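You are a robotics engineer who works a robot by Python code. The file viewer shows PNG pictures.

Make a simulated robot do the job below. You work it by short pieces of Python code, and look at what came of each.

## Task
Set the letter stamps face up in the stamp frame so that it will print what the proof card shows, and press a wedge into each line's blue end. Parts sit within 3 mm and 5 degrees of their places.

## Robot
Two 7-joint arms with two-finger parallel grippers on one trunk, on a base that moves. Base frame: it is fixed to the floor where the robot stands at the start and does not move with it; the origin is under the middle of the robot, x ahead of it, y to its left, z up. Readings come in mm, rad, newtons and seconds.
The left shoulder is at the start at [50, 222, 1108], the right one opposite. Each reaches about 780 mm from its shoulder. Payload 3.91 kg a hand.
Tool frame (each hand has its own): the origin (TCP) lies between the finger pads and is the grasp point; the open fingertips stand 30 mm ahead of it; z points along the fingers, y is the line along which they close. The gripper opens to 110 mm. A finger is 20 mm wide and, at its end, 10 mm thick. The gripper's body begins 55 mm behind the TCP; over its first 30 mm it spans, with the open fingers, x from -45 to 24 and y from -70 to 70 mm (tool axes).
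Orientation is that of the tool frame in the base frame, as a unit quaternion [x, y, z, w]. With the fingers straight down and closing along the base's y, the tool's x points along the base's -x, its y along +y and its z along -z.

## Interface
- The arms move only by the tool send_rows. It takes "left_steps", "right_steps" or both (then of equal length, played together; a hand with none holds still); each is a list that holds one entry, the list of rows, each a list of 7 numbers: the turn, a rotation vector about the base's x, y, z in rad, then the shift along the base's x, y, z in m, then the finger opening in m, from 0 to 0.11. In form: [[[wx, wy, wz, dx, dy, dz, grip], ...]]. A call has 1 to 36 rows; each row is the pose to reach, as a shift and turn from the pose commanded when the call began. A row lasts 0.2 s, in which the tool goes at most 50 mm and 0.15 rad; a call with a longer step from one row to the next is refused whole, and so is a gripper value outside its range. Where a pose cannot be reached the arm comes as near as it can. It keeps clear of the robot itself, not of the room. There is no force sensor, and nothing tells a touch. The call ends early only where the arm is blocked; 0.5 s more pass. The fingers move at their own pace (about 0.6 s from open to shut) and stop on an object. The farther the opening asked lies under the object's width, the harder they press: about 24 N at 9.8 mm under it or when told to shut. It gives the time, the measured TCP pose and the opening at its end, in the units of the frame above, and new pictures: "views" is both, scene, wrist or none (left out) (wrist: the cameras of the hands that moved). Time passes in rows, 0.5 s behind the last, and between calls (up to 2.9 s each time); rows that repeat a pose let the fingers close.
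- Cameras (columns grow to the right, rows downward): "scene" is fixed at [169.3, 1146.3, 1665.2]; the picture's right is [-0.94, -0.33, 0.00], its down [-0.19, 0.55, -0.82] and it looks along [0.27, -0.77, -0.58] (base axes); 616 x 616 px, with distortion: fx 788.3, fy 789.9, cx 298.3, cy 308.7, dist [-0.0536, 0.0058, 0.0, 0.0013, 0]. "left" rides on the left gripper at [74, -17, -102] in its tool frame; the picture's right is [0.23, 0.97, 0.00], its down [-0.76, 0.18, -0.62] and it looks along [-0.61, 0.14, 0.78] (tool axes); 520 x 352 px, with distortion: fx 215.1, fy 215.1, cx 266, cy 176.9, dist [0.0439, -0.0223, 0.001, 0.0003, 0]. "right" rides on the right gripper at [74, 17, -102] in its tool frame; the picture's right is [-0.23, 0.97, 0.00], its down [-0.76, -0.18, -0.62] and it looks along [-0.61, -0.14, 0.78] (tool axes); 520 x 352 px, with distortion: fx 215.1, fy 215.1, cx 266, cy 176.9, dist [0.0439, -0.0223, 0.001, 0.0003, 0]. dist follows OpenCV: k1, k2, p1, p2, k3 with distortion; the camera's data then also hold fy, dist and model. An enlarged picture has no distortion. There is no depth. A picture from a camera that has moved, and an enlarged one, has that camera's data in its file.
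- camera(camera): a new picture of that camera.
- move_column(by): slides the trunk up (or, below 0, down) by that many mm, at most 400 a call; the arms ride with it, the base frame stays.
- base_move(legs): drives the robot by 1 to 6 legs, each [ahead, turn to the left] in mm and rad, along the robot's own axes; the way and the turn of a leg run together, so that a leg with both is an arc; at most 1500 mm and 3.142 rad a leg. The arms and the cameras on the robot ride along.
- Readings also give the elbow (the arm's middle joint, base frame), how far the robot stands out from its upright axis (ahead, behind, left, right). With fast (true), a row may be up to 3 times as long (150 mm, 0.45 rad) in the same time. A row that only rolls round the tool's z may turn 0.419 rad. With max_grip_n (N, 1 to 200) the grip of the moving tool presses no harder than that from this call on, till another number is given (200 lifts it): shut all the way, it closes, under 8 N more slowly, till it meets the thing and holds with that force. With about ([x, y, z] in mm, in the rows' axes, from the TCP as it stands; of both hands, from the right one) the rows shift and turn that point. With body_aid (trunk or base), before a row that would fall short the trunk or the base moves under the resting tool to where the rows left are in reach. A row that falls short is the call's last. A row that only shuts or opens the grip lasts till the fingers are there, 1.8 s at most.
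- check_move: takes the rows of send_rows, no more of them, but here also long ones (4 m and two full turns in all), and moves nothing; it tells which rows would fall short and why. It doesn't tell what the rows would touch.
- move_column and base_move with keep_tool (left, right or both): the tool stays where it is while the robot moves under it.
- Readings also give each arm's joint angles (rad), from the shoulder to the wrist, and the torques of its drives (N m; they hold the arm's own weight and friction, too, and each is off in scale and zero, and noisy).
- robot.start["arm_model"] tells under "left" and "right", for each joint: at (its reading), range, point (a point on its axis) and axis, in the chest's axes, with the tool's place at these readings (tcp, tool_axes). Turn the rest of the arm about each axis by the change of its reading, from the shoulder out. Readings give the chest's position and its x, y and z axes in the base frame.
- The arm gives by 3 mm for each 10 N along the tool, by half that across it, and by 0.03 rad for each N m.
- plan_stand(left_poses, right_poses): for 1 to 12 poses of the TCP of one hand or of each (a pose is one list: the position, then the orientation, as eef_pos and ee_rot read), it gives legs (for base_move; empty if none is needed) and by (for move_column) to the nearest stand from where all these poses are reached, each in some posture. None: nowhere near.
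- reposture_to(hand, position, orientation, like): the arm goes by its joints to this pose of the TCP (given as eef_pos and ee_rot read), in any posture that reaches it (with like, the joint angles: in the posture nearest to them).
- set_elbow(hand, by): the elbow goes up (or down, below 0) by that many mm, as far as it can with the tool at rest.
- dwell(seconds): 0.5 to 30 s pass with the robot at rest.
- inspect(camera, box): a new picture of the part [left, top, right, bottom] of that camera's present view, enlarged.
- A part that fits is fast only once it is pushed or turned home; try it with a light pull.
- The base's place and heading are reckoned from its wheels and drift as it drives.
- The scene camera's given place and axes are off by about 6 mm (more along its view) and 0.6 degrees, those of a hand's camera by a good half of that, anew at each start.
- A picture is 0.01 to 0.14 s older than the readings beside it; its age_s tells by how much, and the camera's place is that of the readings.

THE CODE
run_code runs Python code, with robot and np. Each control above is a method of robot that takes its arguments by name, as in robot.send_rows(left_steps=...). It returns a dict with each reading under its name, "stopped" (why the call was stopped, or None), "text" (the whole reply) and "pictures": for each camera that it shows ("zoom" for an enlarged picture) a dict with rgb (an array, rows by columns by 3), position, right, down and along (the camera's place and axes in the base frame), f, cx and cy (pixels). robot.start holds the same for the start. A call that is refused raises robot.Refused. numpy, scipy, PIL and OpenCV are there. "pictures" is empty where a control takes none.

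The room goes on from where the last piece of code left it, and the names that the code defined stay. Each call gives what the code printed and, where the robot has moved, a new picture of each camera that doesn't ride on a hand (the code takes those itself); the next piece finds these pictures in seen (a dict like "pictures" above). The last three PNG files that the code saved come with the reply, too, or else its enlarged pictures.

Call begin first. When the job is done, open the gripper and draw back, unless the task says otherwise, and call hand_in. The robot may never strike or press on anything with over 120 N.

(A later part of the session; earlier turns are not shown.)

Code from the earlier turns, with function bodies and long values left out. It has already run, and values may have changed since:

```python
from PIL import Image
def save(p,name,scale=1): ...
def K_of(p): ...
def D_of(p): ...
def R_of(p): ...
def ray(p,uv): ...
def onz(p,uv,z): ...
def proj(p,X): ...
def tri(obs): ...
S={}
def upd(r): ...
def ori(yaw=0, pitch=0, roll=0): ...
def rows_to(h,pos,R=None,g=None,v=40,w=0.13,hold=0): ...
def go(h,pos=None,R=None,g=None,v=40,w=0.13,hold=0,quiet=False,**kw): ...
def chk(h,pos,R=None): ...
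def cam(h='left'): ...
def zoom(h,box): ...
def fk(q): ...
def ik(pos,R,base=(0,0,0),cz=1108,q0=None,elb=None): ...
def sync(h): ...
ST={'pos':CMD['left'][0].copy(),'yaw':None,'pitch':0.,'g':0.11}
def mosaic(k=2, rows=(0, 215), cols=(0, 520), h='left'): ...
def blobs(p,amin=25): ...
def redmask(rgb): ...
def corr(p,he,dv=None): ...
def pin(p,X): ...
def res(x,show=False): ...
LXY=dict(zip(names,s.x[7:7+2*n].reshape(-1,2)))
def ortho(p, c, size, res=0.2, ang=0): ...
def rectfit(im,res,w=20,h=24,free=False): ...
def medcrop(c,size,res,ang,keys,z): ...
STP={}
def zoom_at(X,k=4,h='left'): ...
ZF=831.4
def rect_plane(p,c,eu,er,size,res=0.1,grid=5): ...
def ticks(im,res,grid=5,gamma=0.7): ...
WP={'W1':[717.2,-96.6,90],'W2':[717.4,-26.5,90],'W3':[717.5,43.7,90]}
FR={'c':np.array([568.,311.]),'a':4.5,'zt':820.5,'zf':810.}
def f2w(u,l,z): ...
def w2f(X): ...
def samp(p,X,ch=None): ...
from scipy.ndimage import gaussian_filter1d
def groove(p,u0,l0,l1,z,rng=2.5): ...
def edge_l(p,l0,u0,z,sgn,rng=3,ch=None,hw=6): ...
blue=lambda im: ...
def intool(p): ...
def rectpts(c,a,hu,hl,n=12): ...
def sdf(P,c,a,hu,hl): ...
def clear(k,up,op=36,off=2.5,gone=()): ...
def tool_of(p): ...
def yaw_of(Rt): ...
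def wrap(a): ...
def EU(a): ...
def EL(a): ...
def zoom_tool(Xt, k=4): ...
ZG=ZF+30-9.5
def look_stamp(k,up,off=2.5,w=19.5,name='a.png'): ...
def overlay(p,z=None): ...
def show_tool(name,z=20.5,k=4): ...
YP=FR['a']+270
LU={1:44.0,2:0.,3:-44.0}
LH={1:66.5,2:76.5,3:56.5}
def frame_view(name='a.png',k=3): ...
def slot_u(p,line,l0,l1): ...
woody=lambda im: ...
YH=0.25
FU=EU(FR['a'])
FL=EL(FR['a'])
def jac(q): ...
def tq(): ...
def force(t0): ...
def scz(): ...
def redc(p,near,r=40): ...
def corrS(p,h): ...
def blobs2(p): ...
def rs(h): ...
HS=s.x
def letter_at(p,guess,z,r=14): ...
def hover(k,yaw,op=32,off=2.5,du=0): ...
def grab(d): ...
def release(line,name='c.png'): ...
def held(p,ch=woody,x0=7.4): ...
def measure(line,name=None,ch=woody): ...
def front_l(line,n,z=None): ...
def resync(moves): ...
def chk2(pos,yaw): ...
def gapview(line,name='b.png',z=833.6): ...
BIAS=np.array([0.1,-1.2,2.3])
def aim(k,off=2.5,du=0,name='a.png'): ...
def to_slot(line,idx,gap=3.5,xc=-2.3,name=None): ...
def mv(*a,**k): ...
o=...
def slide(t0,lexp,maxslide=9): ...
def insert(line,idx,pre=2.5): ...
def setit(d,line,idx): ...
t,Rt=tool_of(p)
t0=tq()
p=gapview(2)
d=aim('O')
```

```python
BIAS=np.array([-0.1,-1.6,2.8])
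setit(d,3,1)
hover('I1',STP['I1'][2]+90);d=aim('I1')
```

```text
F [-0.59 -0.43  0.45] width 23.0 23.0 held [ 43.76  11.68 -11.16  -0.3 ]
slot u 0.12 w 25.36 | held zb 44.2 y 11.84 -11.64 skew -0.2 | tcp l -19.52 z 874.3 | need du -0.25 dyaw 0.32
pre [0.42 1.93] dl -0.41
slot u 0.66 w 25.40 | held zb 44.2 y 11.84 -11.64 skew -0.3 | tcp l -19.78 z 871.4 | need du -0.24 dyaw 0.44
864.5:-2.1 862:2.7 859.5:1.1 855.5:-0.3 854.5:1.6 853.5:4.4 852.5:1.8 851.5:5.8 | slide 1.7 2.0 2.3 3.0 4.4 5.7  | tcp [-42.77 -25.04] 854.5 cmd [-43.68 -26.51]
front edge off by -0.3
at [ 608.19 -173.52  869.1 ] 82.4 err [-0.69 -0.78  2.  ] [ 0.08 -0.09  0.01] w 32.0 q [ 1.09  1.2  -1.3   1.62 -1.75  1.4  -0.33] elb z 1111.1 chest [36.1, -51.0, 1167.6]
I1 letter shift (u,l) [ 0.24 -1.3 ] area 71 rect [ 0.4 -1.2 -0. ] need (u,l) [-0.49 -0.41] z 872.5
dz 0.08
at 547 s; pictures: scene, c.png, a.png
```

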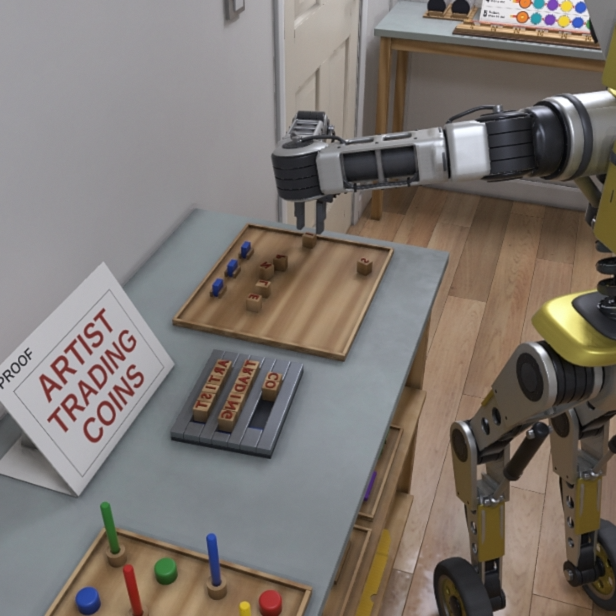

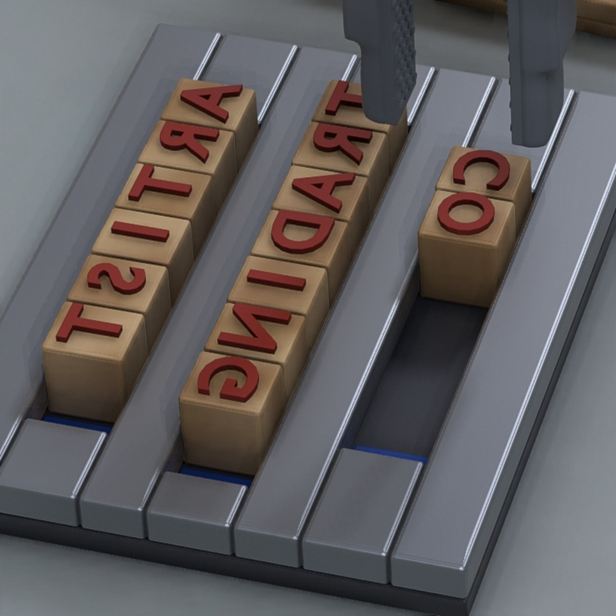

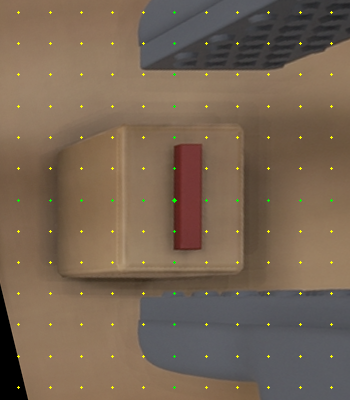

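```python
setit(d,3,2)
print(clear('N1',158,30,0))
hover('N1',68.0,op=30,off=0);d=aim('N1',off=0)
```

```text
F [-0.58  0.19  1.17] width 23.0 23.0 held [ 44.54  11.52 -11.16  -0.23]
slot u 0.44 w 25.44 | held zb 45.1 y 11.68 -11.84 skew -0.1 | tcp l 0.17 z 874.6 | need du -0.55 dyaw 0.11
pre [0.75 1.32] dl -0.22
slot u 0.16 w 25.36 | held zb 45.1 y 11.64 -11.84 skew -0.1 | tcp l 0.04 z 870.8 | need du -0.55 dyaw 0.14
slot u 0.26 w 25.40 | held zb 45.1 y 11.64 -11.88 skew -0.1 | tcp l 0.04 z 870.8 | need du -0.38 dyaw 0.14
slot u 0.12 w 25.44 | held zb 45.1 y 11.64 -11.84 skew -0.1 | tcp l -0.43 z 871.2 | need du 0.50 dyaw 0.07
slot u 0.16 w 25.44 | held zb 45.1 y 11.68 -11.80 skew -0.1 | tcp l -0.30 z 871.2 | need du 0.69 dyaw 0.06
slot u 0.12 w 25.44 | held zb 45.1 y 11.64 -11.80 skew -0.1 | tcp l -0.29 z 871.1 | need du 0.64 dyaw 0.13
864.5:-0.1 862:-1.7 859.5:1.8 855.5:1.5 854.5:-0.0 853.5:5.9 | slide -0.0 1.2 3.4 4.6  | tcp [-44.82  -3.62] 854.6 cmd [-43.53  -4.82]
front edge off by -0.5
[(18.3, 'P'), (24.0, 'R1')]
at [651.74 -35.57 869.1 ] 68.0 err [-0.64 -3.03  4.3 ] [0.25 0.03 0.14] w 29.9 q [ 0.99  1.55 -1.32  1.66 -1.61  1.25 -0.89] elb z 1152.7 chest [36.2, -50.5, 1165.2]
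N1 letter shift (u,l) [-0.83 -0.05] area 164 rect [-2.8  2.  -0. ] need (u,l) [ 0.23 -1.41] z 873.2
dz -0.96
at 578 s; pictures: scene, c.png, a.png
```

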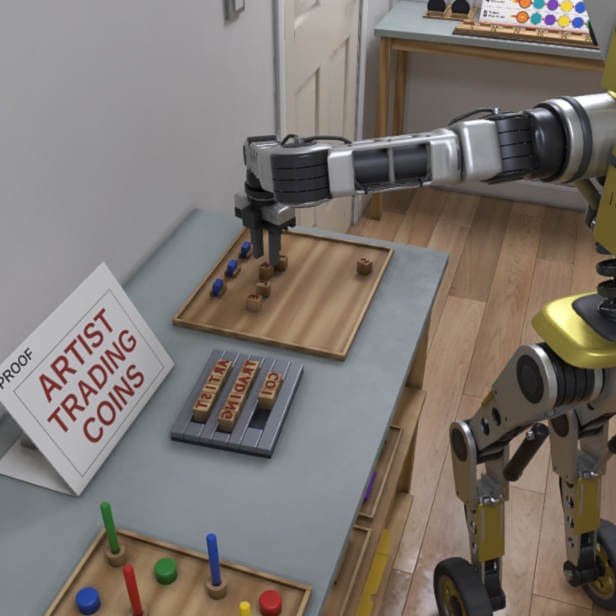

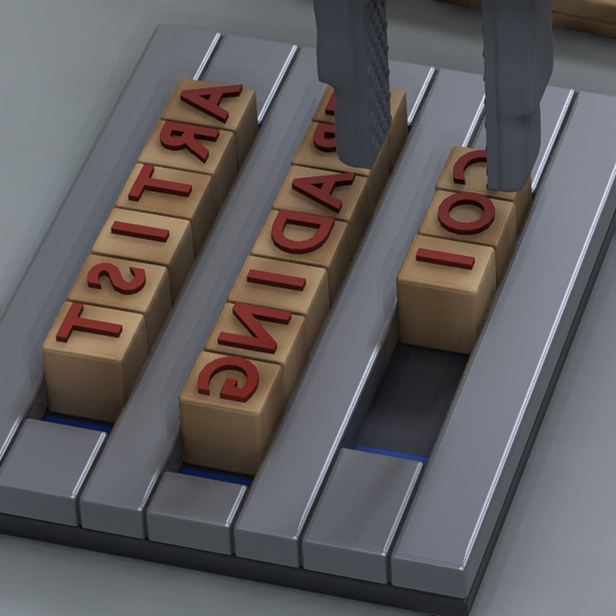

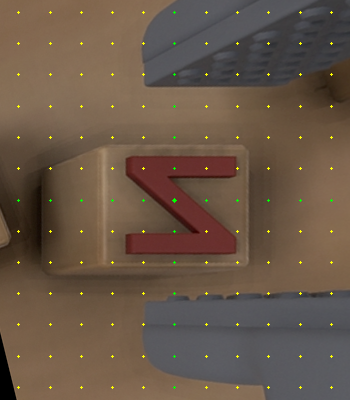

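```python
mv(d=d,quiet=True);mv(dz=-8,v=8,quiet=True);t0=tq();mv(dz=-12,v=4,quiet=True);print(force(t0))
mv(g=0.008,hold=2,quiet=True);print(S['left_width']);zg=ST['pos'][2]
mv(dz=45,v=15,quiet=True);mv(d=[-80,0,0],v=25,quiet=True);mv(dz=-40,v=12,quiet=True);t0=tq()
for i in range(7):
    mv(dz=-1,quiet=True);F=force(t0);print(round(ST['pos'][2]-zg,1),F[2].round(1),end='; ')
    if F[2]>4.5: break
mv(g=0.030,hold=2,quiet=True);mv(dz=20,v=8,quiet=True);mv(dz=33,v=30,quiet=True)
STP['N1'][0]-=80;LXY['N1']=LXY['N1']+[-80,0]
hover('N1',158.0);d=aim('N1')
```

```text
[ 0.44 -1.71 -1.77]
18.8
4.0 1.2; 3.0 -1.2; 2.0 2.9; 1.0 1.3; 0.0 -0.6; -1.0 4.6; at [574.06 -36.5  869.1 ] 158.0 err [ 1.04 -1.2   3.4 ] [-0.18  0.27 -0.01] w 32.5 q [ 0.9   1.67 -1.3   1.99 -1.67  1.19  0.92] elb z 1173.2 chest [35.5, -49.9, 1161.4]
N1 letter shift (u,l) [ 1.13 -2.08] area 156 rect [-0.2   3.28 -0.01] need (u,l) [ 1.13 -1.69] z 874.7
dz -1.18
at 594 s; pictures: scene, a.png
```

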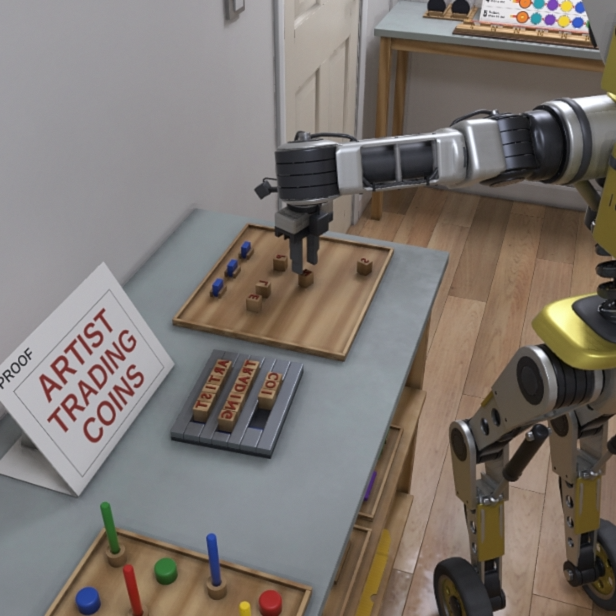

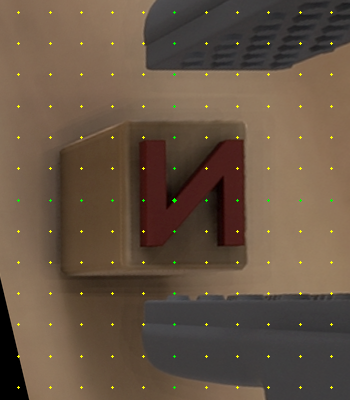

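```python
setit(d,3,3)
hover('S2',68.0);d=aim('S2')
p=zoom_tool([-2.5,0,38],6);c=np.r_[STP['S2'][:2],ZF+2]
Image.fromarray(ortho(p,c,(28,24),0.06,158)).save('b.png')
```

```text
F [-0.82  0.1   0.74] width 23.1 23.1 held [ 47.44  13.   -10.48  -0.74]
slot u 0.16 w 25.36 | held zb 48.4 y 12.64 -11.60 skew -0.8 | tcp l 18.48 z 874.4 | need du 0.08 dyaw 1.11
pre [-0.49 -0.58] dl 0.73
slot u -0.04 w 25.36 | held zb 48.4 y 12.64 -11.60 skew -0.7 | tcp l 17.78 z 871.1 | need du 0.24 dyaw -0.43
864.5:0.4 862:1.5 859.5:1.3 855.5:1.7 854.5:-1.2 853.5:2.7 852.5:5.0 | slide 0.7 -0.0 1.7 2.1 4.7  | tcp [-44.26  13.89] 853.7 cmd [-44.05  13.42]
front edge off by -0.4
at [ 475.18 -112.94  869.1 ] 68.0 err [ 0.42 -3.36  3.4 ] [ 0.32 -0.06  0.08] w 32.0 q [ 0.83  1.41 -1.17  2.23 -1.86  1.38 -0.18] elb z 1123.1 chest [35.3, -51.4, 1161.2]
S2 letter shift (u,l) [-0.56 -1.36] area 110 rect [-0.3 -0.2 -0. ] need (u,l) [ 0.15 -2.56] z 872.7
dz -0.49
at 623 s; pictures: scene, c.png, a.png, b.png
```

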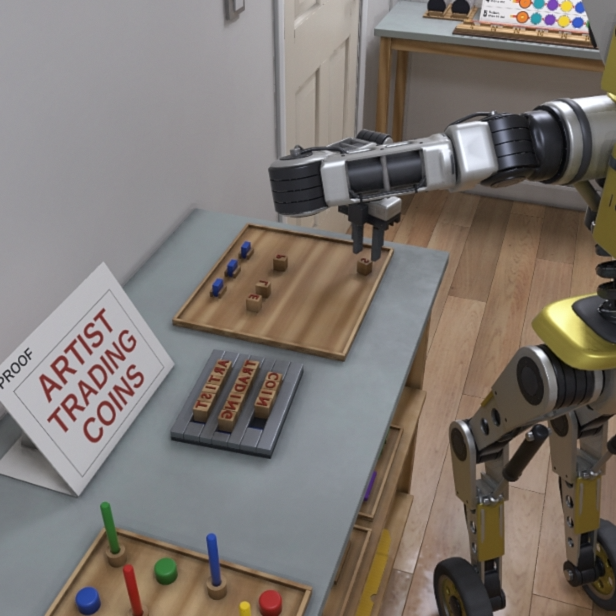

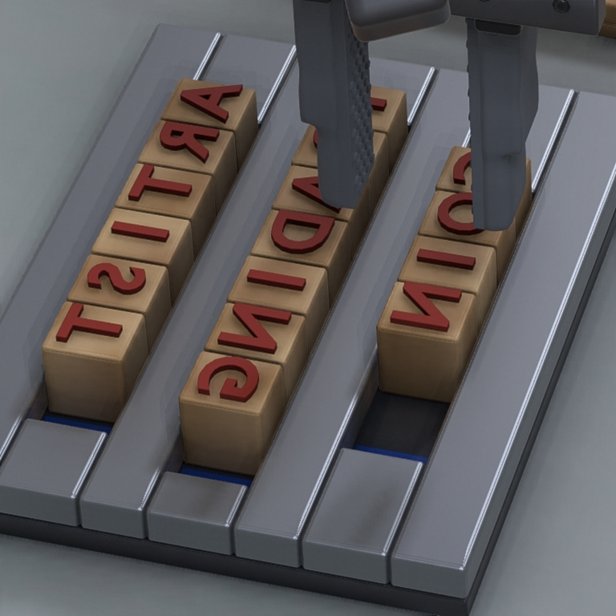

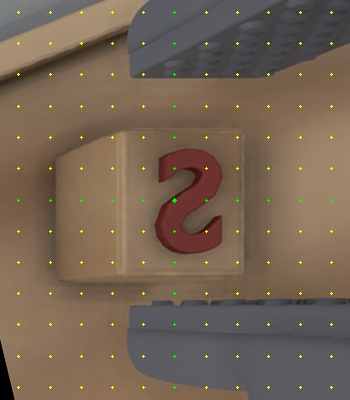

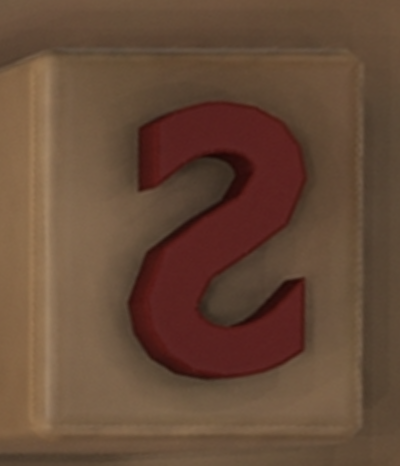

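```python
setit(d,3,4)
p=gapview(3)
def aimw(k,off=5.5,name='a.png'):
    up=ST['yaw']+90;zr=S['left_eef_pos'][2]
    p=zoom_tool([-off,0,ST['pos'][2]-ZF],4);t,Rt=tool_of(p);c=np.r_[WP[k][:2],ZF]
    im=ortho(p,c,(40,40),0.1,up)
    bl=im[...,2].astype(float)-im[...,0]
    # far edge and +u edge are silhouettes of the top face
    H=bl.shape[0];mid=(H-1)/2
    pr=gaussian_filter1d(bl[120:280].mean(0),3,order=1);back=(np.argmin(pr[200:320])+200-mid)*.1
    pr=gaussian_filter1d(bl[:,int(mid+back*10-90):int(mid+back*10-20)].mean(1),3,order=1);top=(mid-np.argmax(pr[:140]))*.1
    cs=c+(top-11.85)*EU(up)+(5.9-back)*EL(up);d=cs+off*EL(up)-t;d[2]=0.7*(ZG+20-(zr+t[2])/2)
    Image.fromarray(ticks(ortho(p,cs,(50,50),0.125,up),0.125,5,0.8)).save(name)
    print(k,'shift',top-11.85,5.9-back,'need',np.array([d@EU(up),d@EL(up),d[2]]));assert np.linalg.norm(cs-c)<3.5
    return d
hover('W3',180.,off=5.5);d=aimw('W3')
```

```text
F [ 0.13 -0.93 -2.91] width 23.3 23.3 held [ 48.14  12.28 -11.2   -0.22]
slot u 0.38 w 25.16 | held zb 48.6 y 12.56 -11.72 skew 0.1 | tcp l 39.35 z 871.8 | need du -0.20 dyaw 0.20
pre [-0.07  1.59] dl -0.44
slot u 0.50 w 25.48 | held zb 48.5 y 12.56 -11.72 skew 0.1 | tcp l 39.66 z 871.1 | need du 0.19 dyaw 0.16
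864.5:0.9 862:2.7 859.5:0.3 855.5:-0.8 854.5:-4.6 853.5:-0.0 852.5:-3.9 851.5:4.6 | slide 2.1 1.9 0.9 1.3 3.4 3.0 5.2  | tcp [-43.34  32.07] 854.6 cmd [-43.99  32.23]
front edge off by 1.4
cam [-44.76  62.78] 1009.8158235947454
at [723.1  45.3 869.1] 180.0 err [ 1.1 -2.   2.1] [-0.   -0.    0.11] w 31.8 q [ 0.86  1.58 -1.21  1.31 -1.47  1.23  0.67] elb z 1153.9 chest [35.7, -50.7, 1161.0]
W3 shift 1.5000000000000018 -1.4500000000000002 need [ 0.34 -1.24 -0.01]
at 652 s; pictures: scene, c.png, b.png, a.png
```

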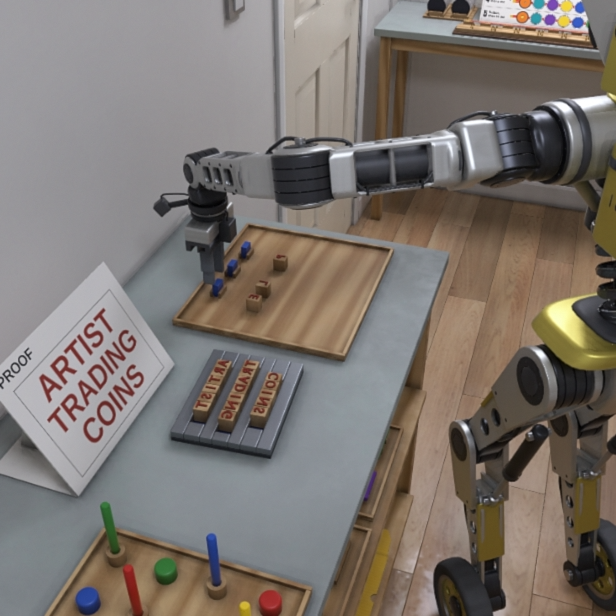

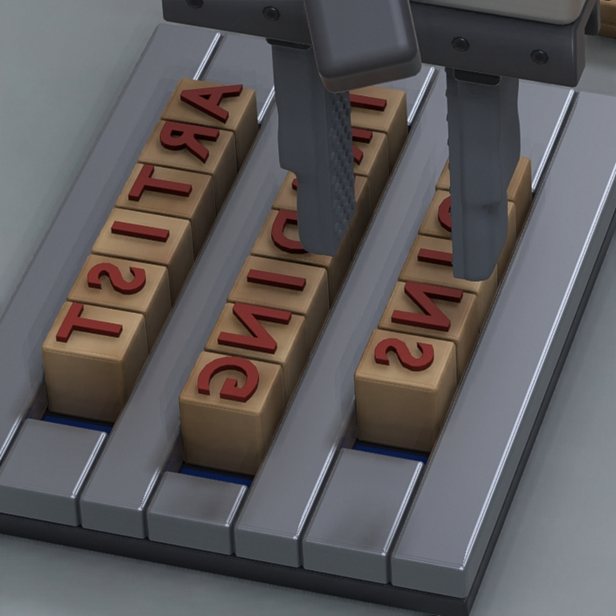

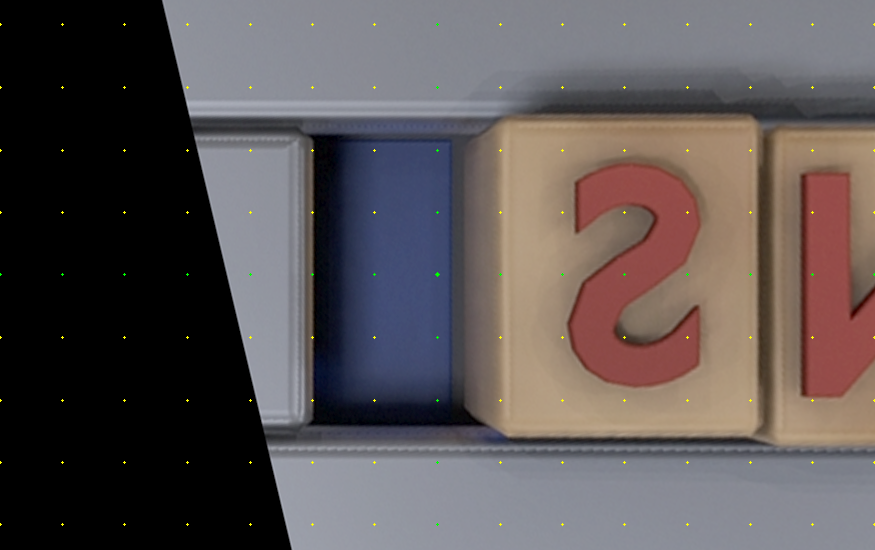

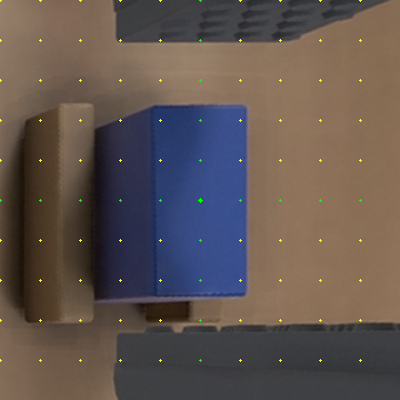

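```python
bluey=lambda im:(im[...,2]-im[...,0])
def grabw(d):
    mv(d=d+[0,0,0.5],quiet=True);mv(dz=-8,v=8,quiet=True);t0=tq()
    mv(dz=-5,v=5,quiet=True);F=force(t0);assert F[2]<6,F
    mv(dz=-7,v=5,quiet=True);F=force(t0);assert F[2]<6,F
    mv(g=0.012,hold=2,quiet=True);w=S['left_width']
    mv(dz=18,v=6,quiet=True);mv(dz=35,v=30,quiet=True);print(F,w,S['left_width'])
    assert 21.5<S['left_width']<24.5
def showw(name):
    p=zoom_tool([-4,0,33],5);pt=intool(p)
    a=ticks(rect_plane(pt,(0,0,21.5),(0,1,0),(-1,0,0),(44,44),0.1),0.1,5,0.8)
    b=ticks(rect_plane(pt,(0.3,0,33),(0,0,-1),(0,1,0),(44,44),0.1),0.1,5,0.8)
    Image.fromarray(np.hstack([a,b])).save(name);return p
grabw(d);p=showw('a.png')
```

```text
[-1.63  0.36  2.35] 22.9 22.9
at 657 s; pictures: scene, a.png
```

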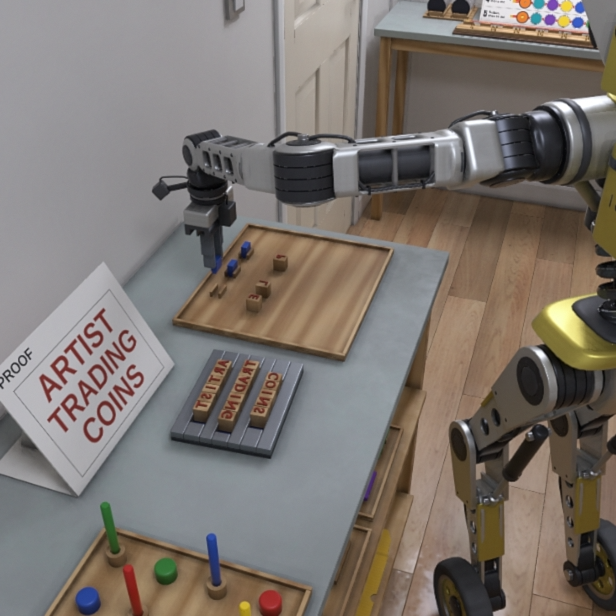

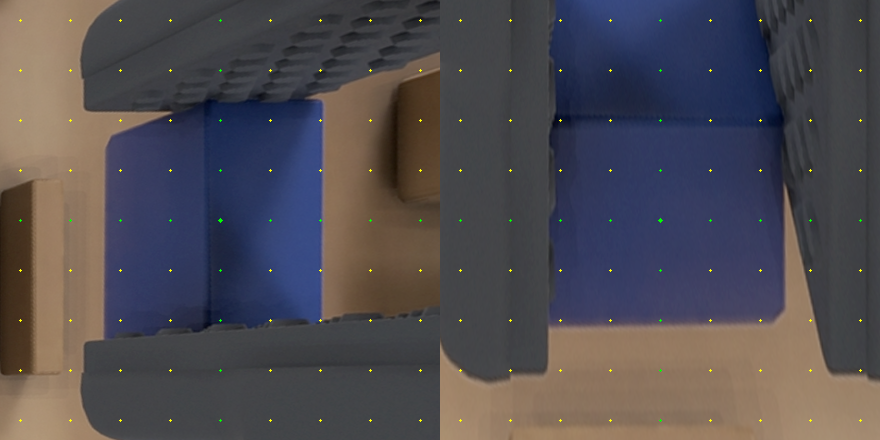

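```python
def measw(line,xc,name='a.png'):
    p=zoom_tool([4,0,48],4);t,Rt=tool_of(p);u,l=w2f(t)
    g=[groove(p,LU[line]+s*12.5,LH[line]+4,LH[line]+13,FR['zt']-.8,2.2) for s in(1,-1)]
    le=edge_l(p,LH[line],LU[line],FR['zt']-.8,1,3)
    b=t+Rt@np.array([xc,YH,42]);ub,lb=w2f(b)
    du=np.mean(g)-ub;dl=le-6.4-lb
    print(f'grooves {g[0]-LU[line]:.2f} {g[1]-LU[line]:.2f} end {le-LH[line]:.2f} z {t[2]:.1f} yaw {wrap(yaw_of(Rt)-YP):.2f} need du {du:.2f} dl {dl:.2f}')
    if name: Image.fromarray(ticks(ortho(p,f2w(LU[line],LH[line],FR['zt']),(44,64),0.1,FR['a']),0.1,5,0.7)).save(name)
    return du,dl
def to_gap(line,xc):
    l=LH[line]-6.4-xc
    mv([620,150,905],(ST['yaw']+YP)/2,quiet=True)
    mv(f2w(LU[line],l,905)-BIAS,YP,quiet=True);mv(f2w(LU[line],l,886)-BIAS,v=10)
xc=-4.7;to_gap(1,xc);du,dl=measw(1,xc);p=showw('b.png')
```

```text
at [605.44 381.8  883.2 ] 274.4 err [-0.14 -3.4   4.6 ] [-0.32 -0.01  0.01] w 22.9 q [ 1.13  2.19 -1.96  1.21 -0.98  1.01  1.4 ] elb z 1222.3 chest [35.2, -50.4, 1161.3]
grooves 12.80 -12.15 end -0.05 z 887.2 yaw -0.06 need du 0.10 dl 2.07
at 662 s; pictures: scene, a.png, b.png
```

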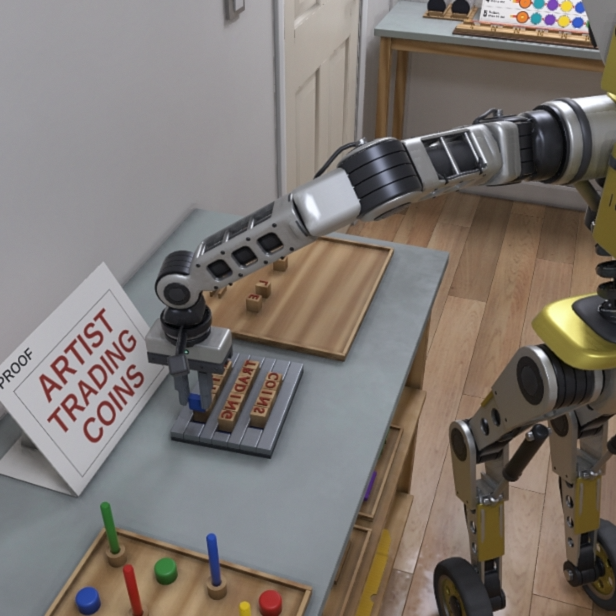

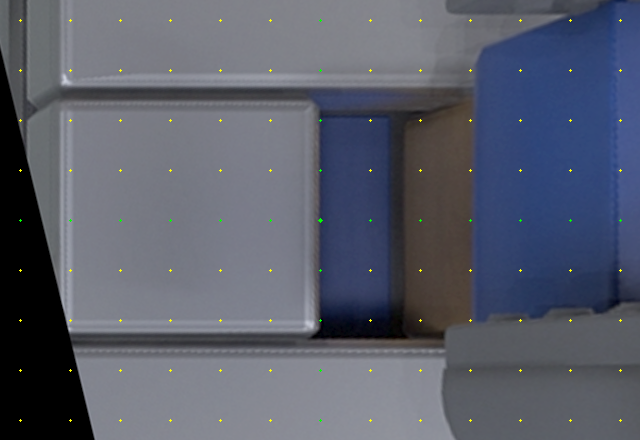

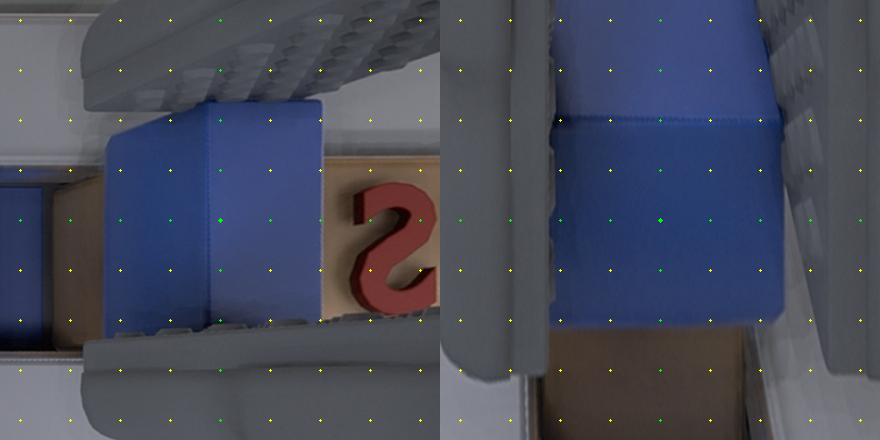

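```python
mv(d=du*FU+0.85*dl*FL+[0,0,-4],quiet=True);du,dl=measw(1,xc,None)
t0=tq()
for i in range(3):
    mv(d=0.6*du*FU+0.5*dl*FL+[0,0,-4.5],v=3,quiet=True);print(ST['pos'][2]+BIAS[2],force(t0));du,dl=measw(1,xc)
save(zoom_at(f2w(44,60,825),6,'scene'),'b.png')
```

```text
grooves 13.10 -11.85 end 1.35 z 883.2 yaw 0.10 need du -0.31 dl 0.28
877.5 [-0.64 -0.68  0.18]
grooves 12.40 -12.65 end 0.65 z 878.8 yaw -0.12 need du 0.15 dl -0.05
873.0 [-0.04 -0.59 -0.12]
grooves 12.70 -12.40 end 1.30 z 873.9 yaw -0.03 need du -0.99 dl 0.25
868.5 [-1.01 -0.65  1.64]
grooves 12.65 -12.45 end 1.65 z 869.4 yaw 0.00 need du 0.20 dl 0.52
at 665 s; pictures: scene, a.png, b.png
```

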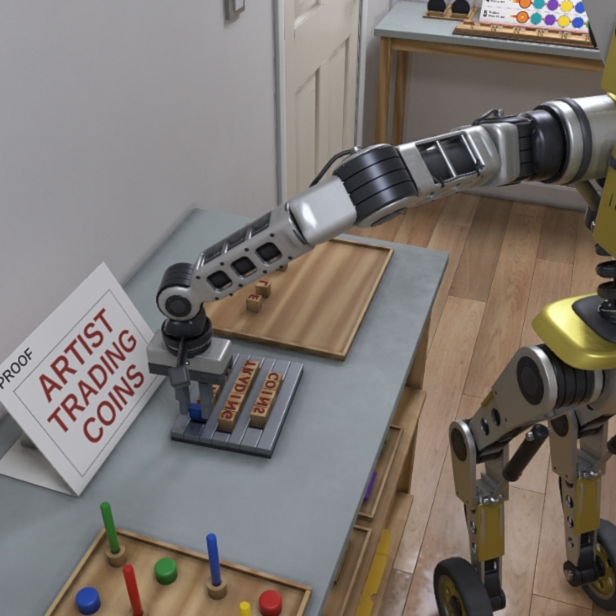

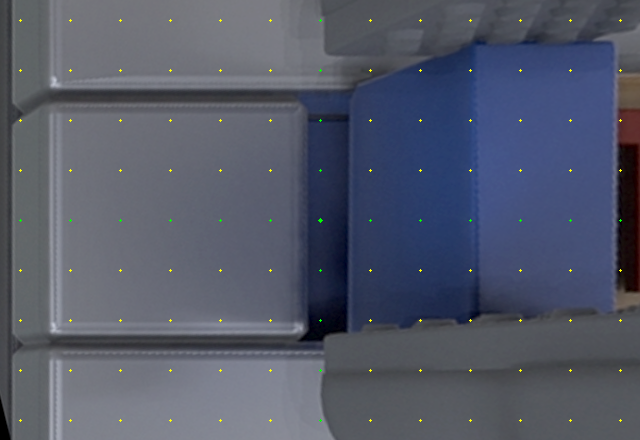

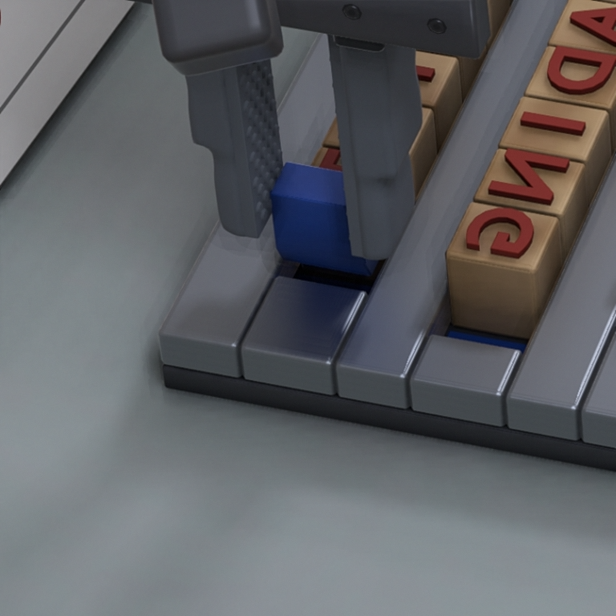

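```python
def wheld():
    p=zoom_tool([-4,0,33],5);pt=intool(p)
    X=np.arange(-14,-6,.04);pr=samp(pt,np.stack(np.broadcast_arrays(X[:,None],np.linspace(-4,6,20)[None],21.5),-1),bluey).mean(1)
    return round(X[gaussian_filter1d(pr,4,order=1).argmax()],2)
mv(d=0.3*FL,quiet=True)
for zz in(866,863.5,861.5,859.5,858,856.5,855.5,854.5,853.5,852.5):
    mv(np.r_[ST['pos'][:2],zz-BIAS[2]],v=3,quiet=True);F=force(t0);print(zz,F,S['left_eef_pos'][2],wheld())
    if F[2]>12: break
du,dl=measw(1,xc);save(zoom_at(f2w(44,60,825),6,'scene'),'b.png')
```

```text
866 [-0.33  0.03  0.07] 864.8 -10.24
863.5 [-0.93 -0.39  1.83] 864.8 -10.24
861.5 [-0.31 -0.3  -0.48] 862.3 -10.24
859.5 [-1.2  -1.12  2.17] 860.2 -10.24
858 [-0.52 -2.18  3.24] 859.8 -10.24
856.5 [-1.58 -2.54  3.26] 858.8 -10.28
855.5 [-1.14 -3.04  3.8 ] 856.5 -10.28
854.5 [ 0.19 -1.83  2.41] 856.2 -10.28
853.5 [ 1.1  -1.05  1.52] 856.3 -10.28
852.5 [ 0.14 -2.38 11.19] 856.2 -10.28
grooves 12.00 -13.25 end 1.35 z 856.4 yaw -0.01 need du 0.15 dl 0.75
at 670 s; pictures: scene, a.png, b.png
```

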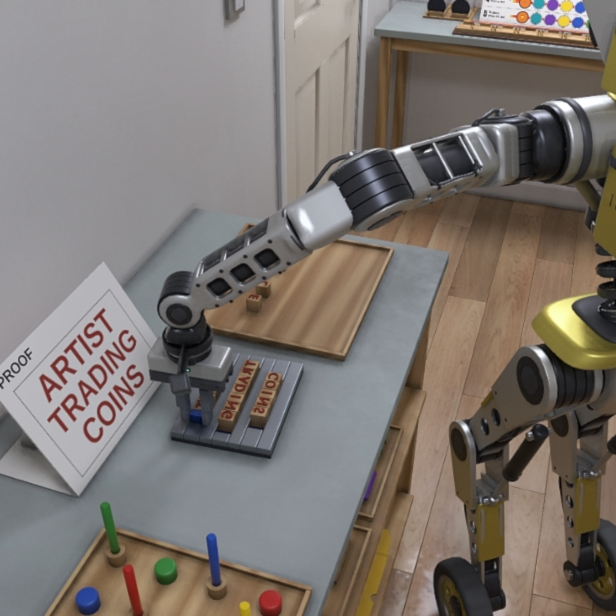

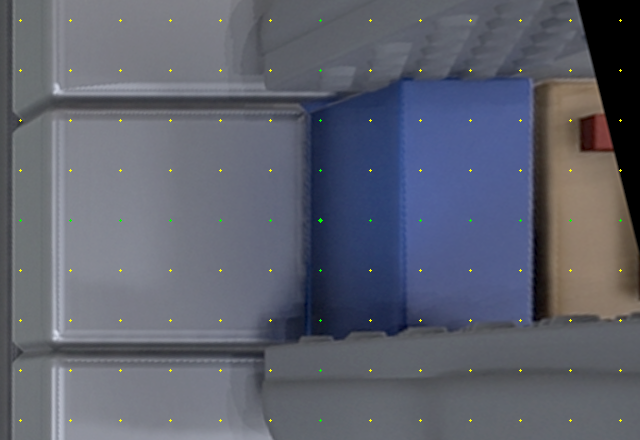

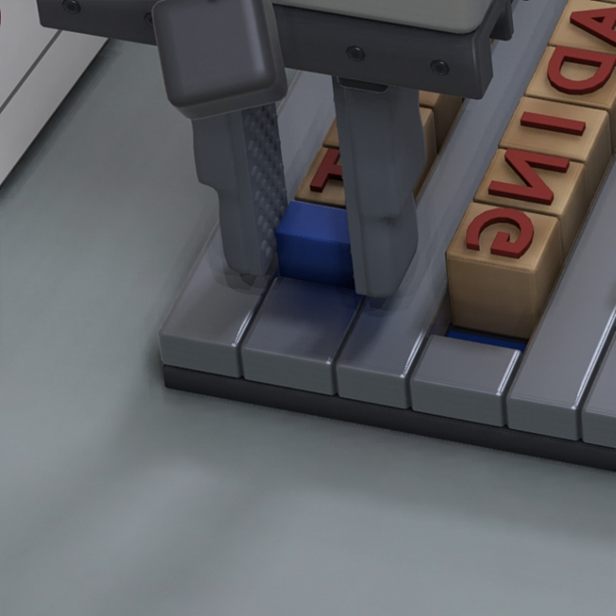

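```python
def wtop(line):
    # height of the wedge's back top edge (silhouette) in the scene camera, as z on the plane of that edge
    z=zoom_at(f2w(LU[line],LH[line]-6,825),6,'scene');q=corrS(z,HS)
    Z=np.arange(828,850,.05);pr=samp(q,f2w(LU[line]+np.linspace(0,7,20)[None],LH[line]-12.3,Z[:,None]),bluey).mean(1)
    return round(Z[gaussian_filter1d(pr,6,order=1).argmin()],2),z
print(wtop(1)[0])
for i in range(5):
    mv(dz=-1,quiet=True,tol=14);F=force(t0);print(ST['pos'][2]+BIAS[2],F,S['left_eef_pos'][2],wheld(),wtop(1)[0])
    if F[2]>25: break
save(wtop(1)[1],'b.png')
```

```text
835.25
851.5 [-2.39 -4.09 13.82] 856.2 -10.28 835.2
850.5 [-0.32 -3.96 16.28] 856.2 -10.28 835.25
849.5 [ 0.83 -3.38 11.48] 856.2 -10.28 835.2
848.5 [-0.87 -3.4  20.01] 856.2 -10.28 835.2
847.5 [-0.25 -3.93 17.43] 856.2 -10.28 835.25
at 672 s; pictures: scene, b.png
```

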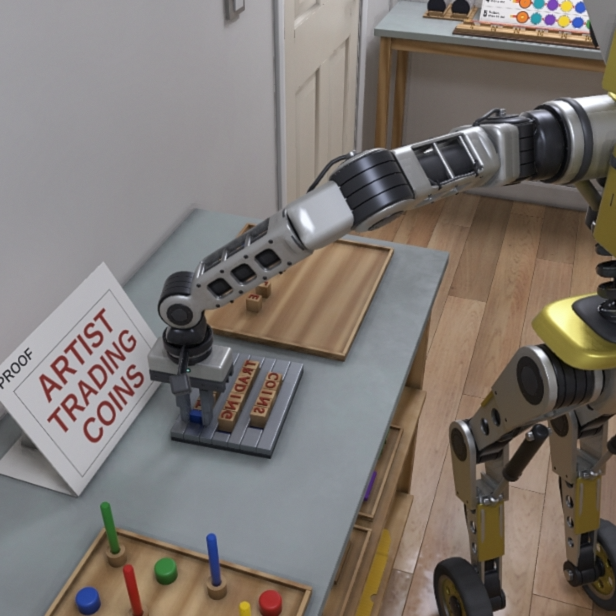

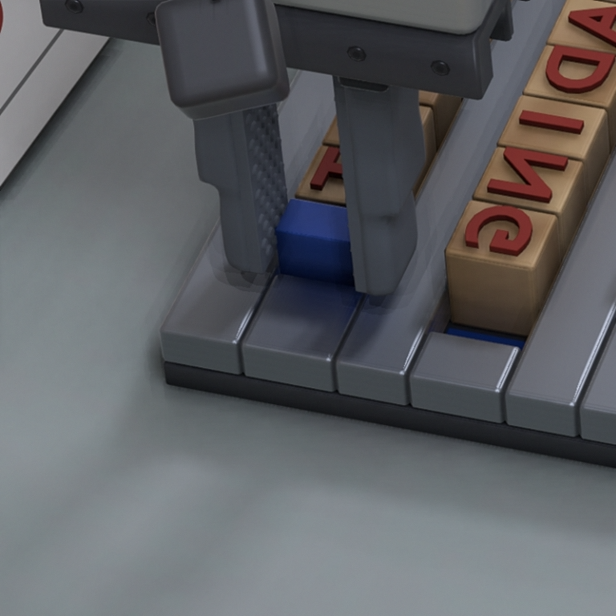

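```python
for zz in(852,854.5,856,857,858,859):
    mv(np.r_[ST['pos'][:2],zz-BIAS[2]],v=3,quiet=True,tol=14);F=force(t0);w=wtop(1)[0];print(zz,F,S['left_eef_pos'][2],wheld(),w)
    if w>836 or F[2]<-9: break
```

```text
852 [ 1.11 -2.9   4.04] 856.2 -10.28 835.2
854.5 [ 0.45 -2.73 -0.9 ] 856.2 -10.28 835.2
856 [ 1.31 -2.32 -4.17] 856.2 -10.28 835.25
857 [ 0.38 -2.1  -1.66] 857.3 -10.32 836.85
at 674 s; pictures: scene, 1221_zoom.png, 1224_zoom.png, 1225_zoom.png
```

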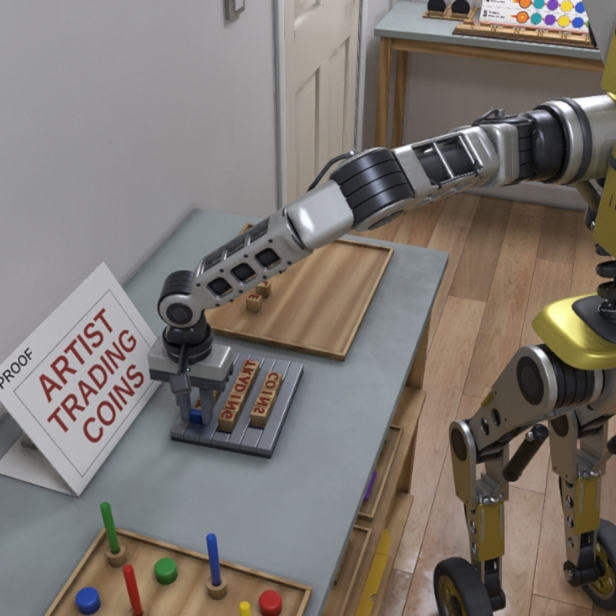

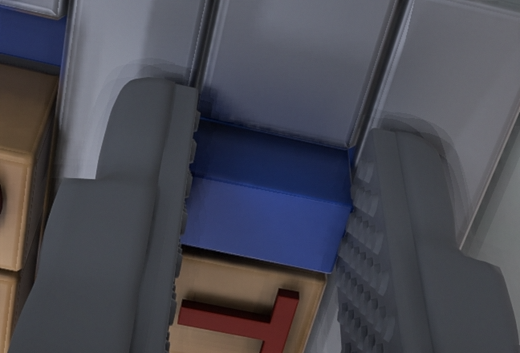

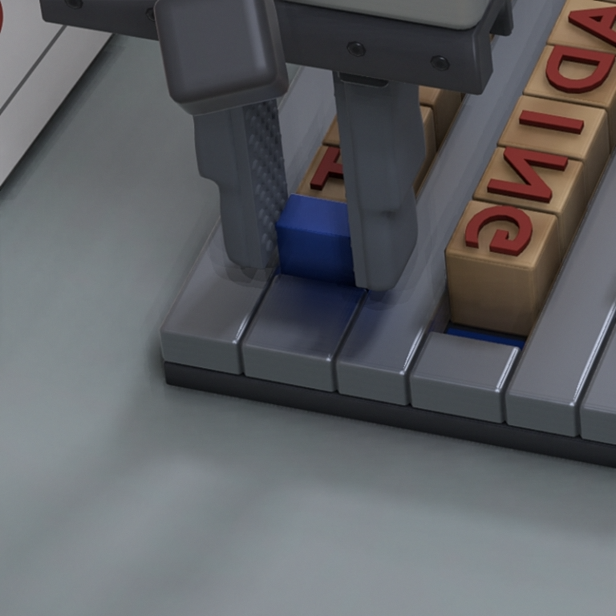

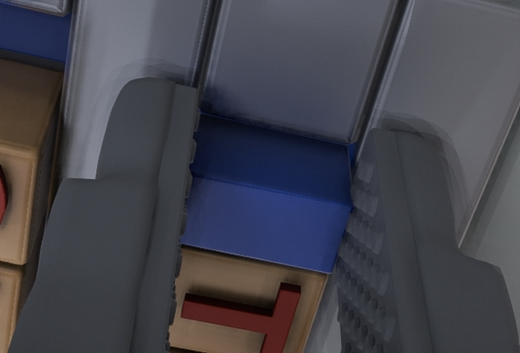

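```python
mv(d=-0.5*FL,quiet=True)
for zz in(854,851,848,846,844,842,840.5):
    mv(np.r_[ST['pos'][:2],zz-BIAS[2]],v=2,quiet=True,tol=20);F=force(t0);h_=wheld();print(zz,F,S['left_eef_pos'][2],h_,wtop(1)[0])
    if F[2]>36 or h_<-11.3: break
robot.dwell(seconds=1.0)
for zz in(848,852,854.5,856,857,858):
    mv(np.r_[ST['pos'][:2],zz-BIAS[2]],v=3,quiet=True,tol=20);F=force(t0);w,z=wtop(1);print(zz,F,S['left_eef_pos'][2],wheld(),w)
    if w>835.9 or F[2]<-9: break
save(z,'a.png')
```

```text
854 [-0.8  -1.79  5.03] 855.9 -10.28 834.85
851 [-3.75 -3.21 15.02] 855.7 -10.28 834.6
848 [-1.81 -3.3  21.74] 855.5 -10.28 834.5
846 [-1.55 -2.67 23.62] 855.5 -10.28 834.4
844 [-3.03 -4.1  29.32] 855.4 -10.32 834.35
842 [-3.32 -4.5  35.28] 853.9 -10.36 834.2
840.5 [-3.08 -4.05 34.43] 853.4 -10.76 834.1
848 [-1.07 -2.32 14.12] 853.6 -10.76 834.4
852 [ 0.29 -1.19  4.74] 853.7 -10.76 834.5
854.5 [ 0.96 -0.31 -2.05] 855.9 -10.76 834.75
856 [ 0.55 -0.28 -1.66] 855.5 -10.76 836.15
at 681 s; pictures: scene, a.png
```

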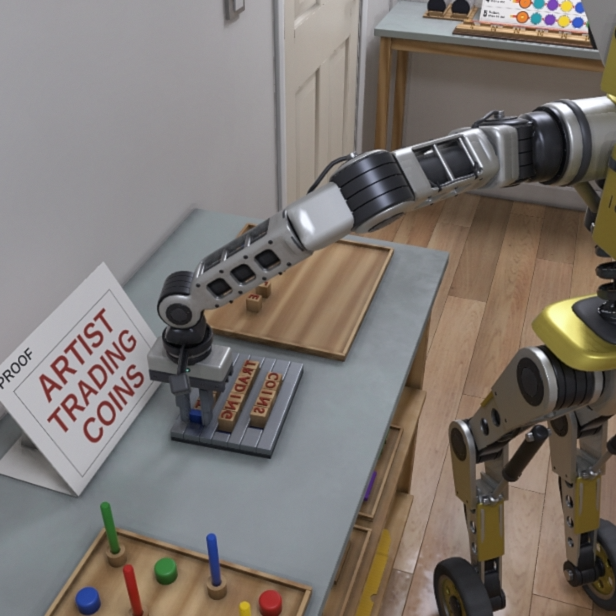

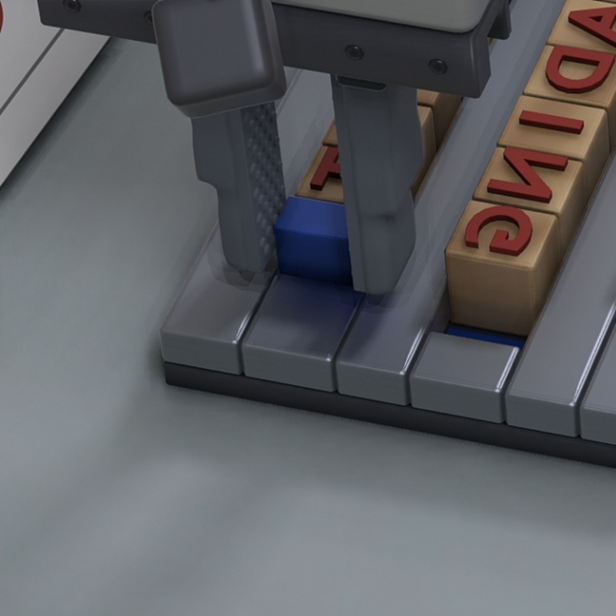

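```python
for zz in(854,852,850,848,852):
    mv(np.r_[ST['pos'][:2],zz-BIAS[2]],v=2,quiet=True,tol=20);F=force(t0);print(zz,F,S['left_eef_pos'][2],wheld(),wtop(1)[0])
mv(g=0.032,hold=2,quiet=True);print('open',wtop(1)[0]);mv(dz=20,v=6,quiet=True);mv(dz=30,v=30,quiet=True);w,z=wtop(1);print('up',w)
def topview(line,name='b.png'):
    mv(f2w(LU[line]+17,LH[line]-76+6,885)-BIAS,YP,g=0.06,quiet=True)
    p=zoom_at(f2w(LU[line],LH[line]-10,830),4)
    Image.fromarray(ticks(ortho(p,f2w(LU[line],LH[line]-10,833.6),(36,60),0.06,FR['a']),0.06,5,0.6)).save(name);print('cam',w2f(p['position']),p['position'][2]);return p
p=topview(1)
w,z=wtop(1);print(w);Image.fromarray(z['rgb'][130:380,200:450]).resize((750,750),Image.LANCZOS).save('a.png')
```

```text
854 [-1.14 -1.05  4.7 ] 855.1 -10.76 834.75
852 [-1.45 -1.07 10.14] 854.9 -10.76 834.6
850 [-1.81 -1.3  16.  ] 854.8 -10.76 834.45
848 [-1.76 -2.21 19.73] 854.7 -10.76 834.35
852 [ 0.4  -0.05  5.71] 854.9 -10.76 834.5
open 835.05
up 835.1
cam [45.2  71.73] 988.5109004151655
835.05
at 689 s; pictures: scene, b.png, a.png
```

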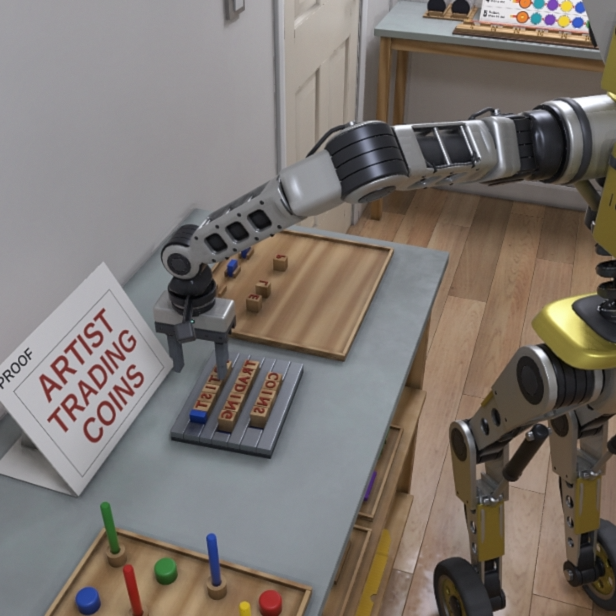

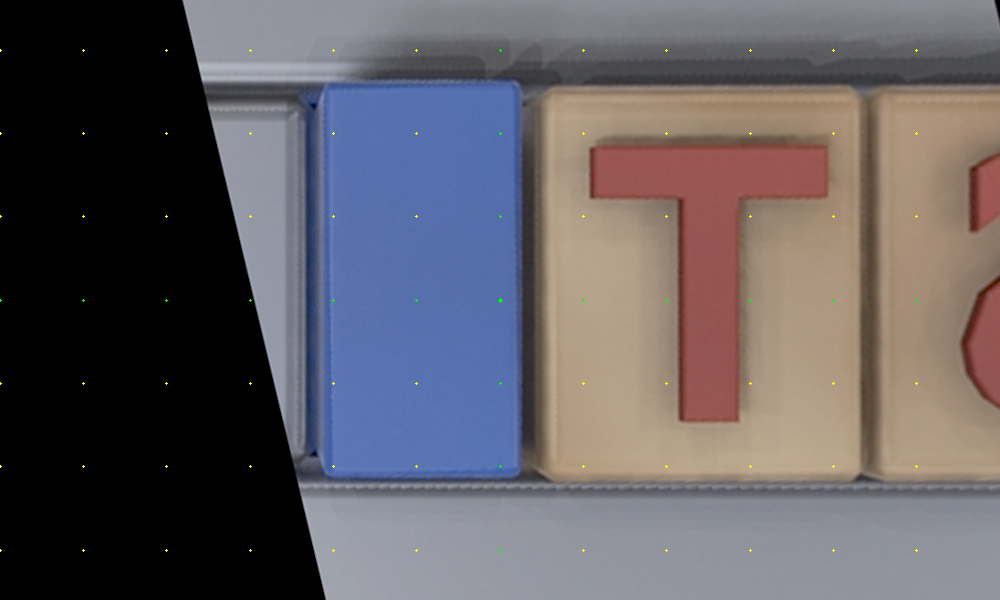

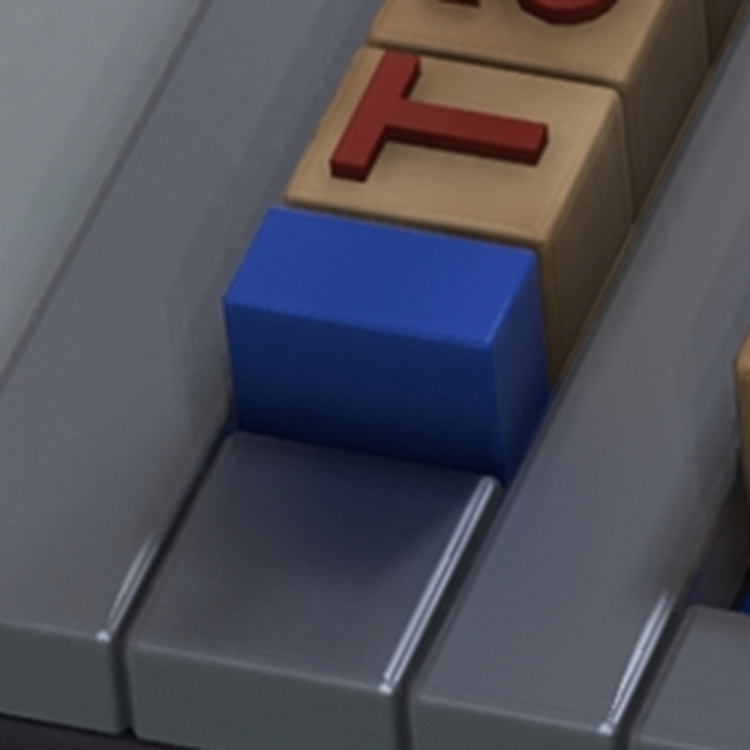

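```python
mv(dz=20,quiet=True);mv([620,150,905],230,g=0.032,quiet=True)
hover('W2',180.,off=5.5);d=aimw('W2',off=6.0)
grabw(d);print(wheld());p=showw('b.png')
```

```text
at [723.  -24.9 869.1] 180.0 err [ 0.6 -1.   3.6] [0.11 0.46 0.11] w 31.8 q [ 0.9   1.42 -1.12  1.28 -1.6   1.35  0.8 ] elb z 1128.9 chest [34.7, -50.2, 1161.7]
W2 shift 0.5000000000000018 -0.8499999999999996 need [-0.08 -0.78 -0.66]
[ 0.61 -0.48 -0.02] 23.0 23.0
-11.44
at 699 s; pictures: scene, a.png, b.png
```

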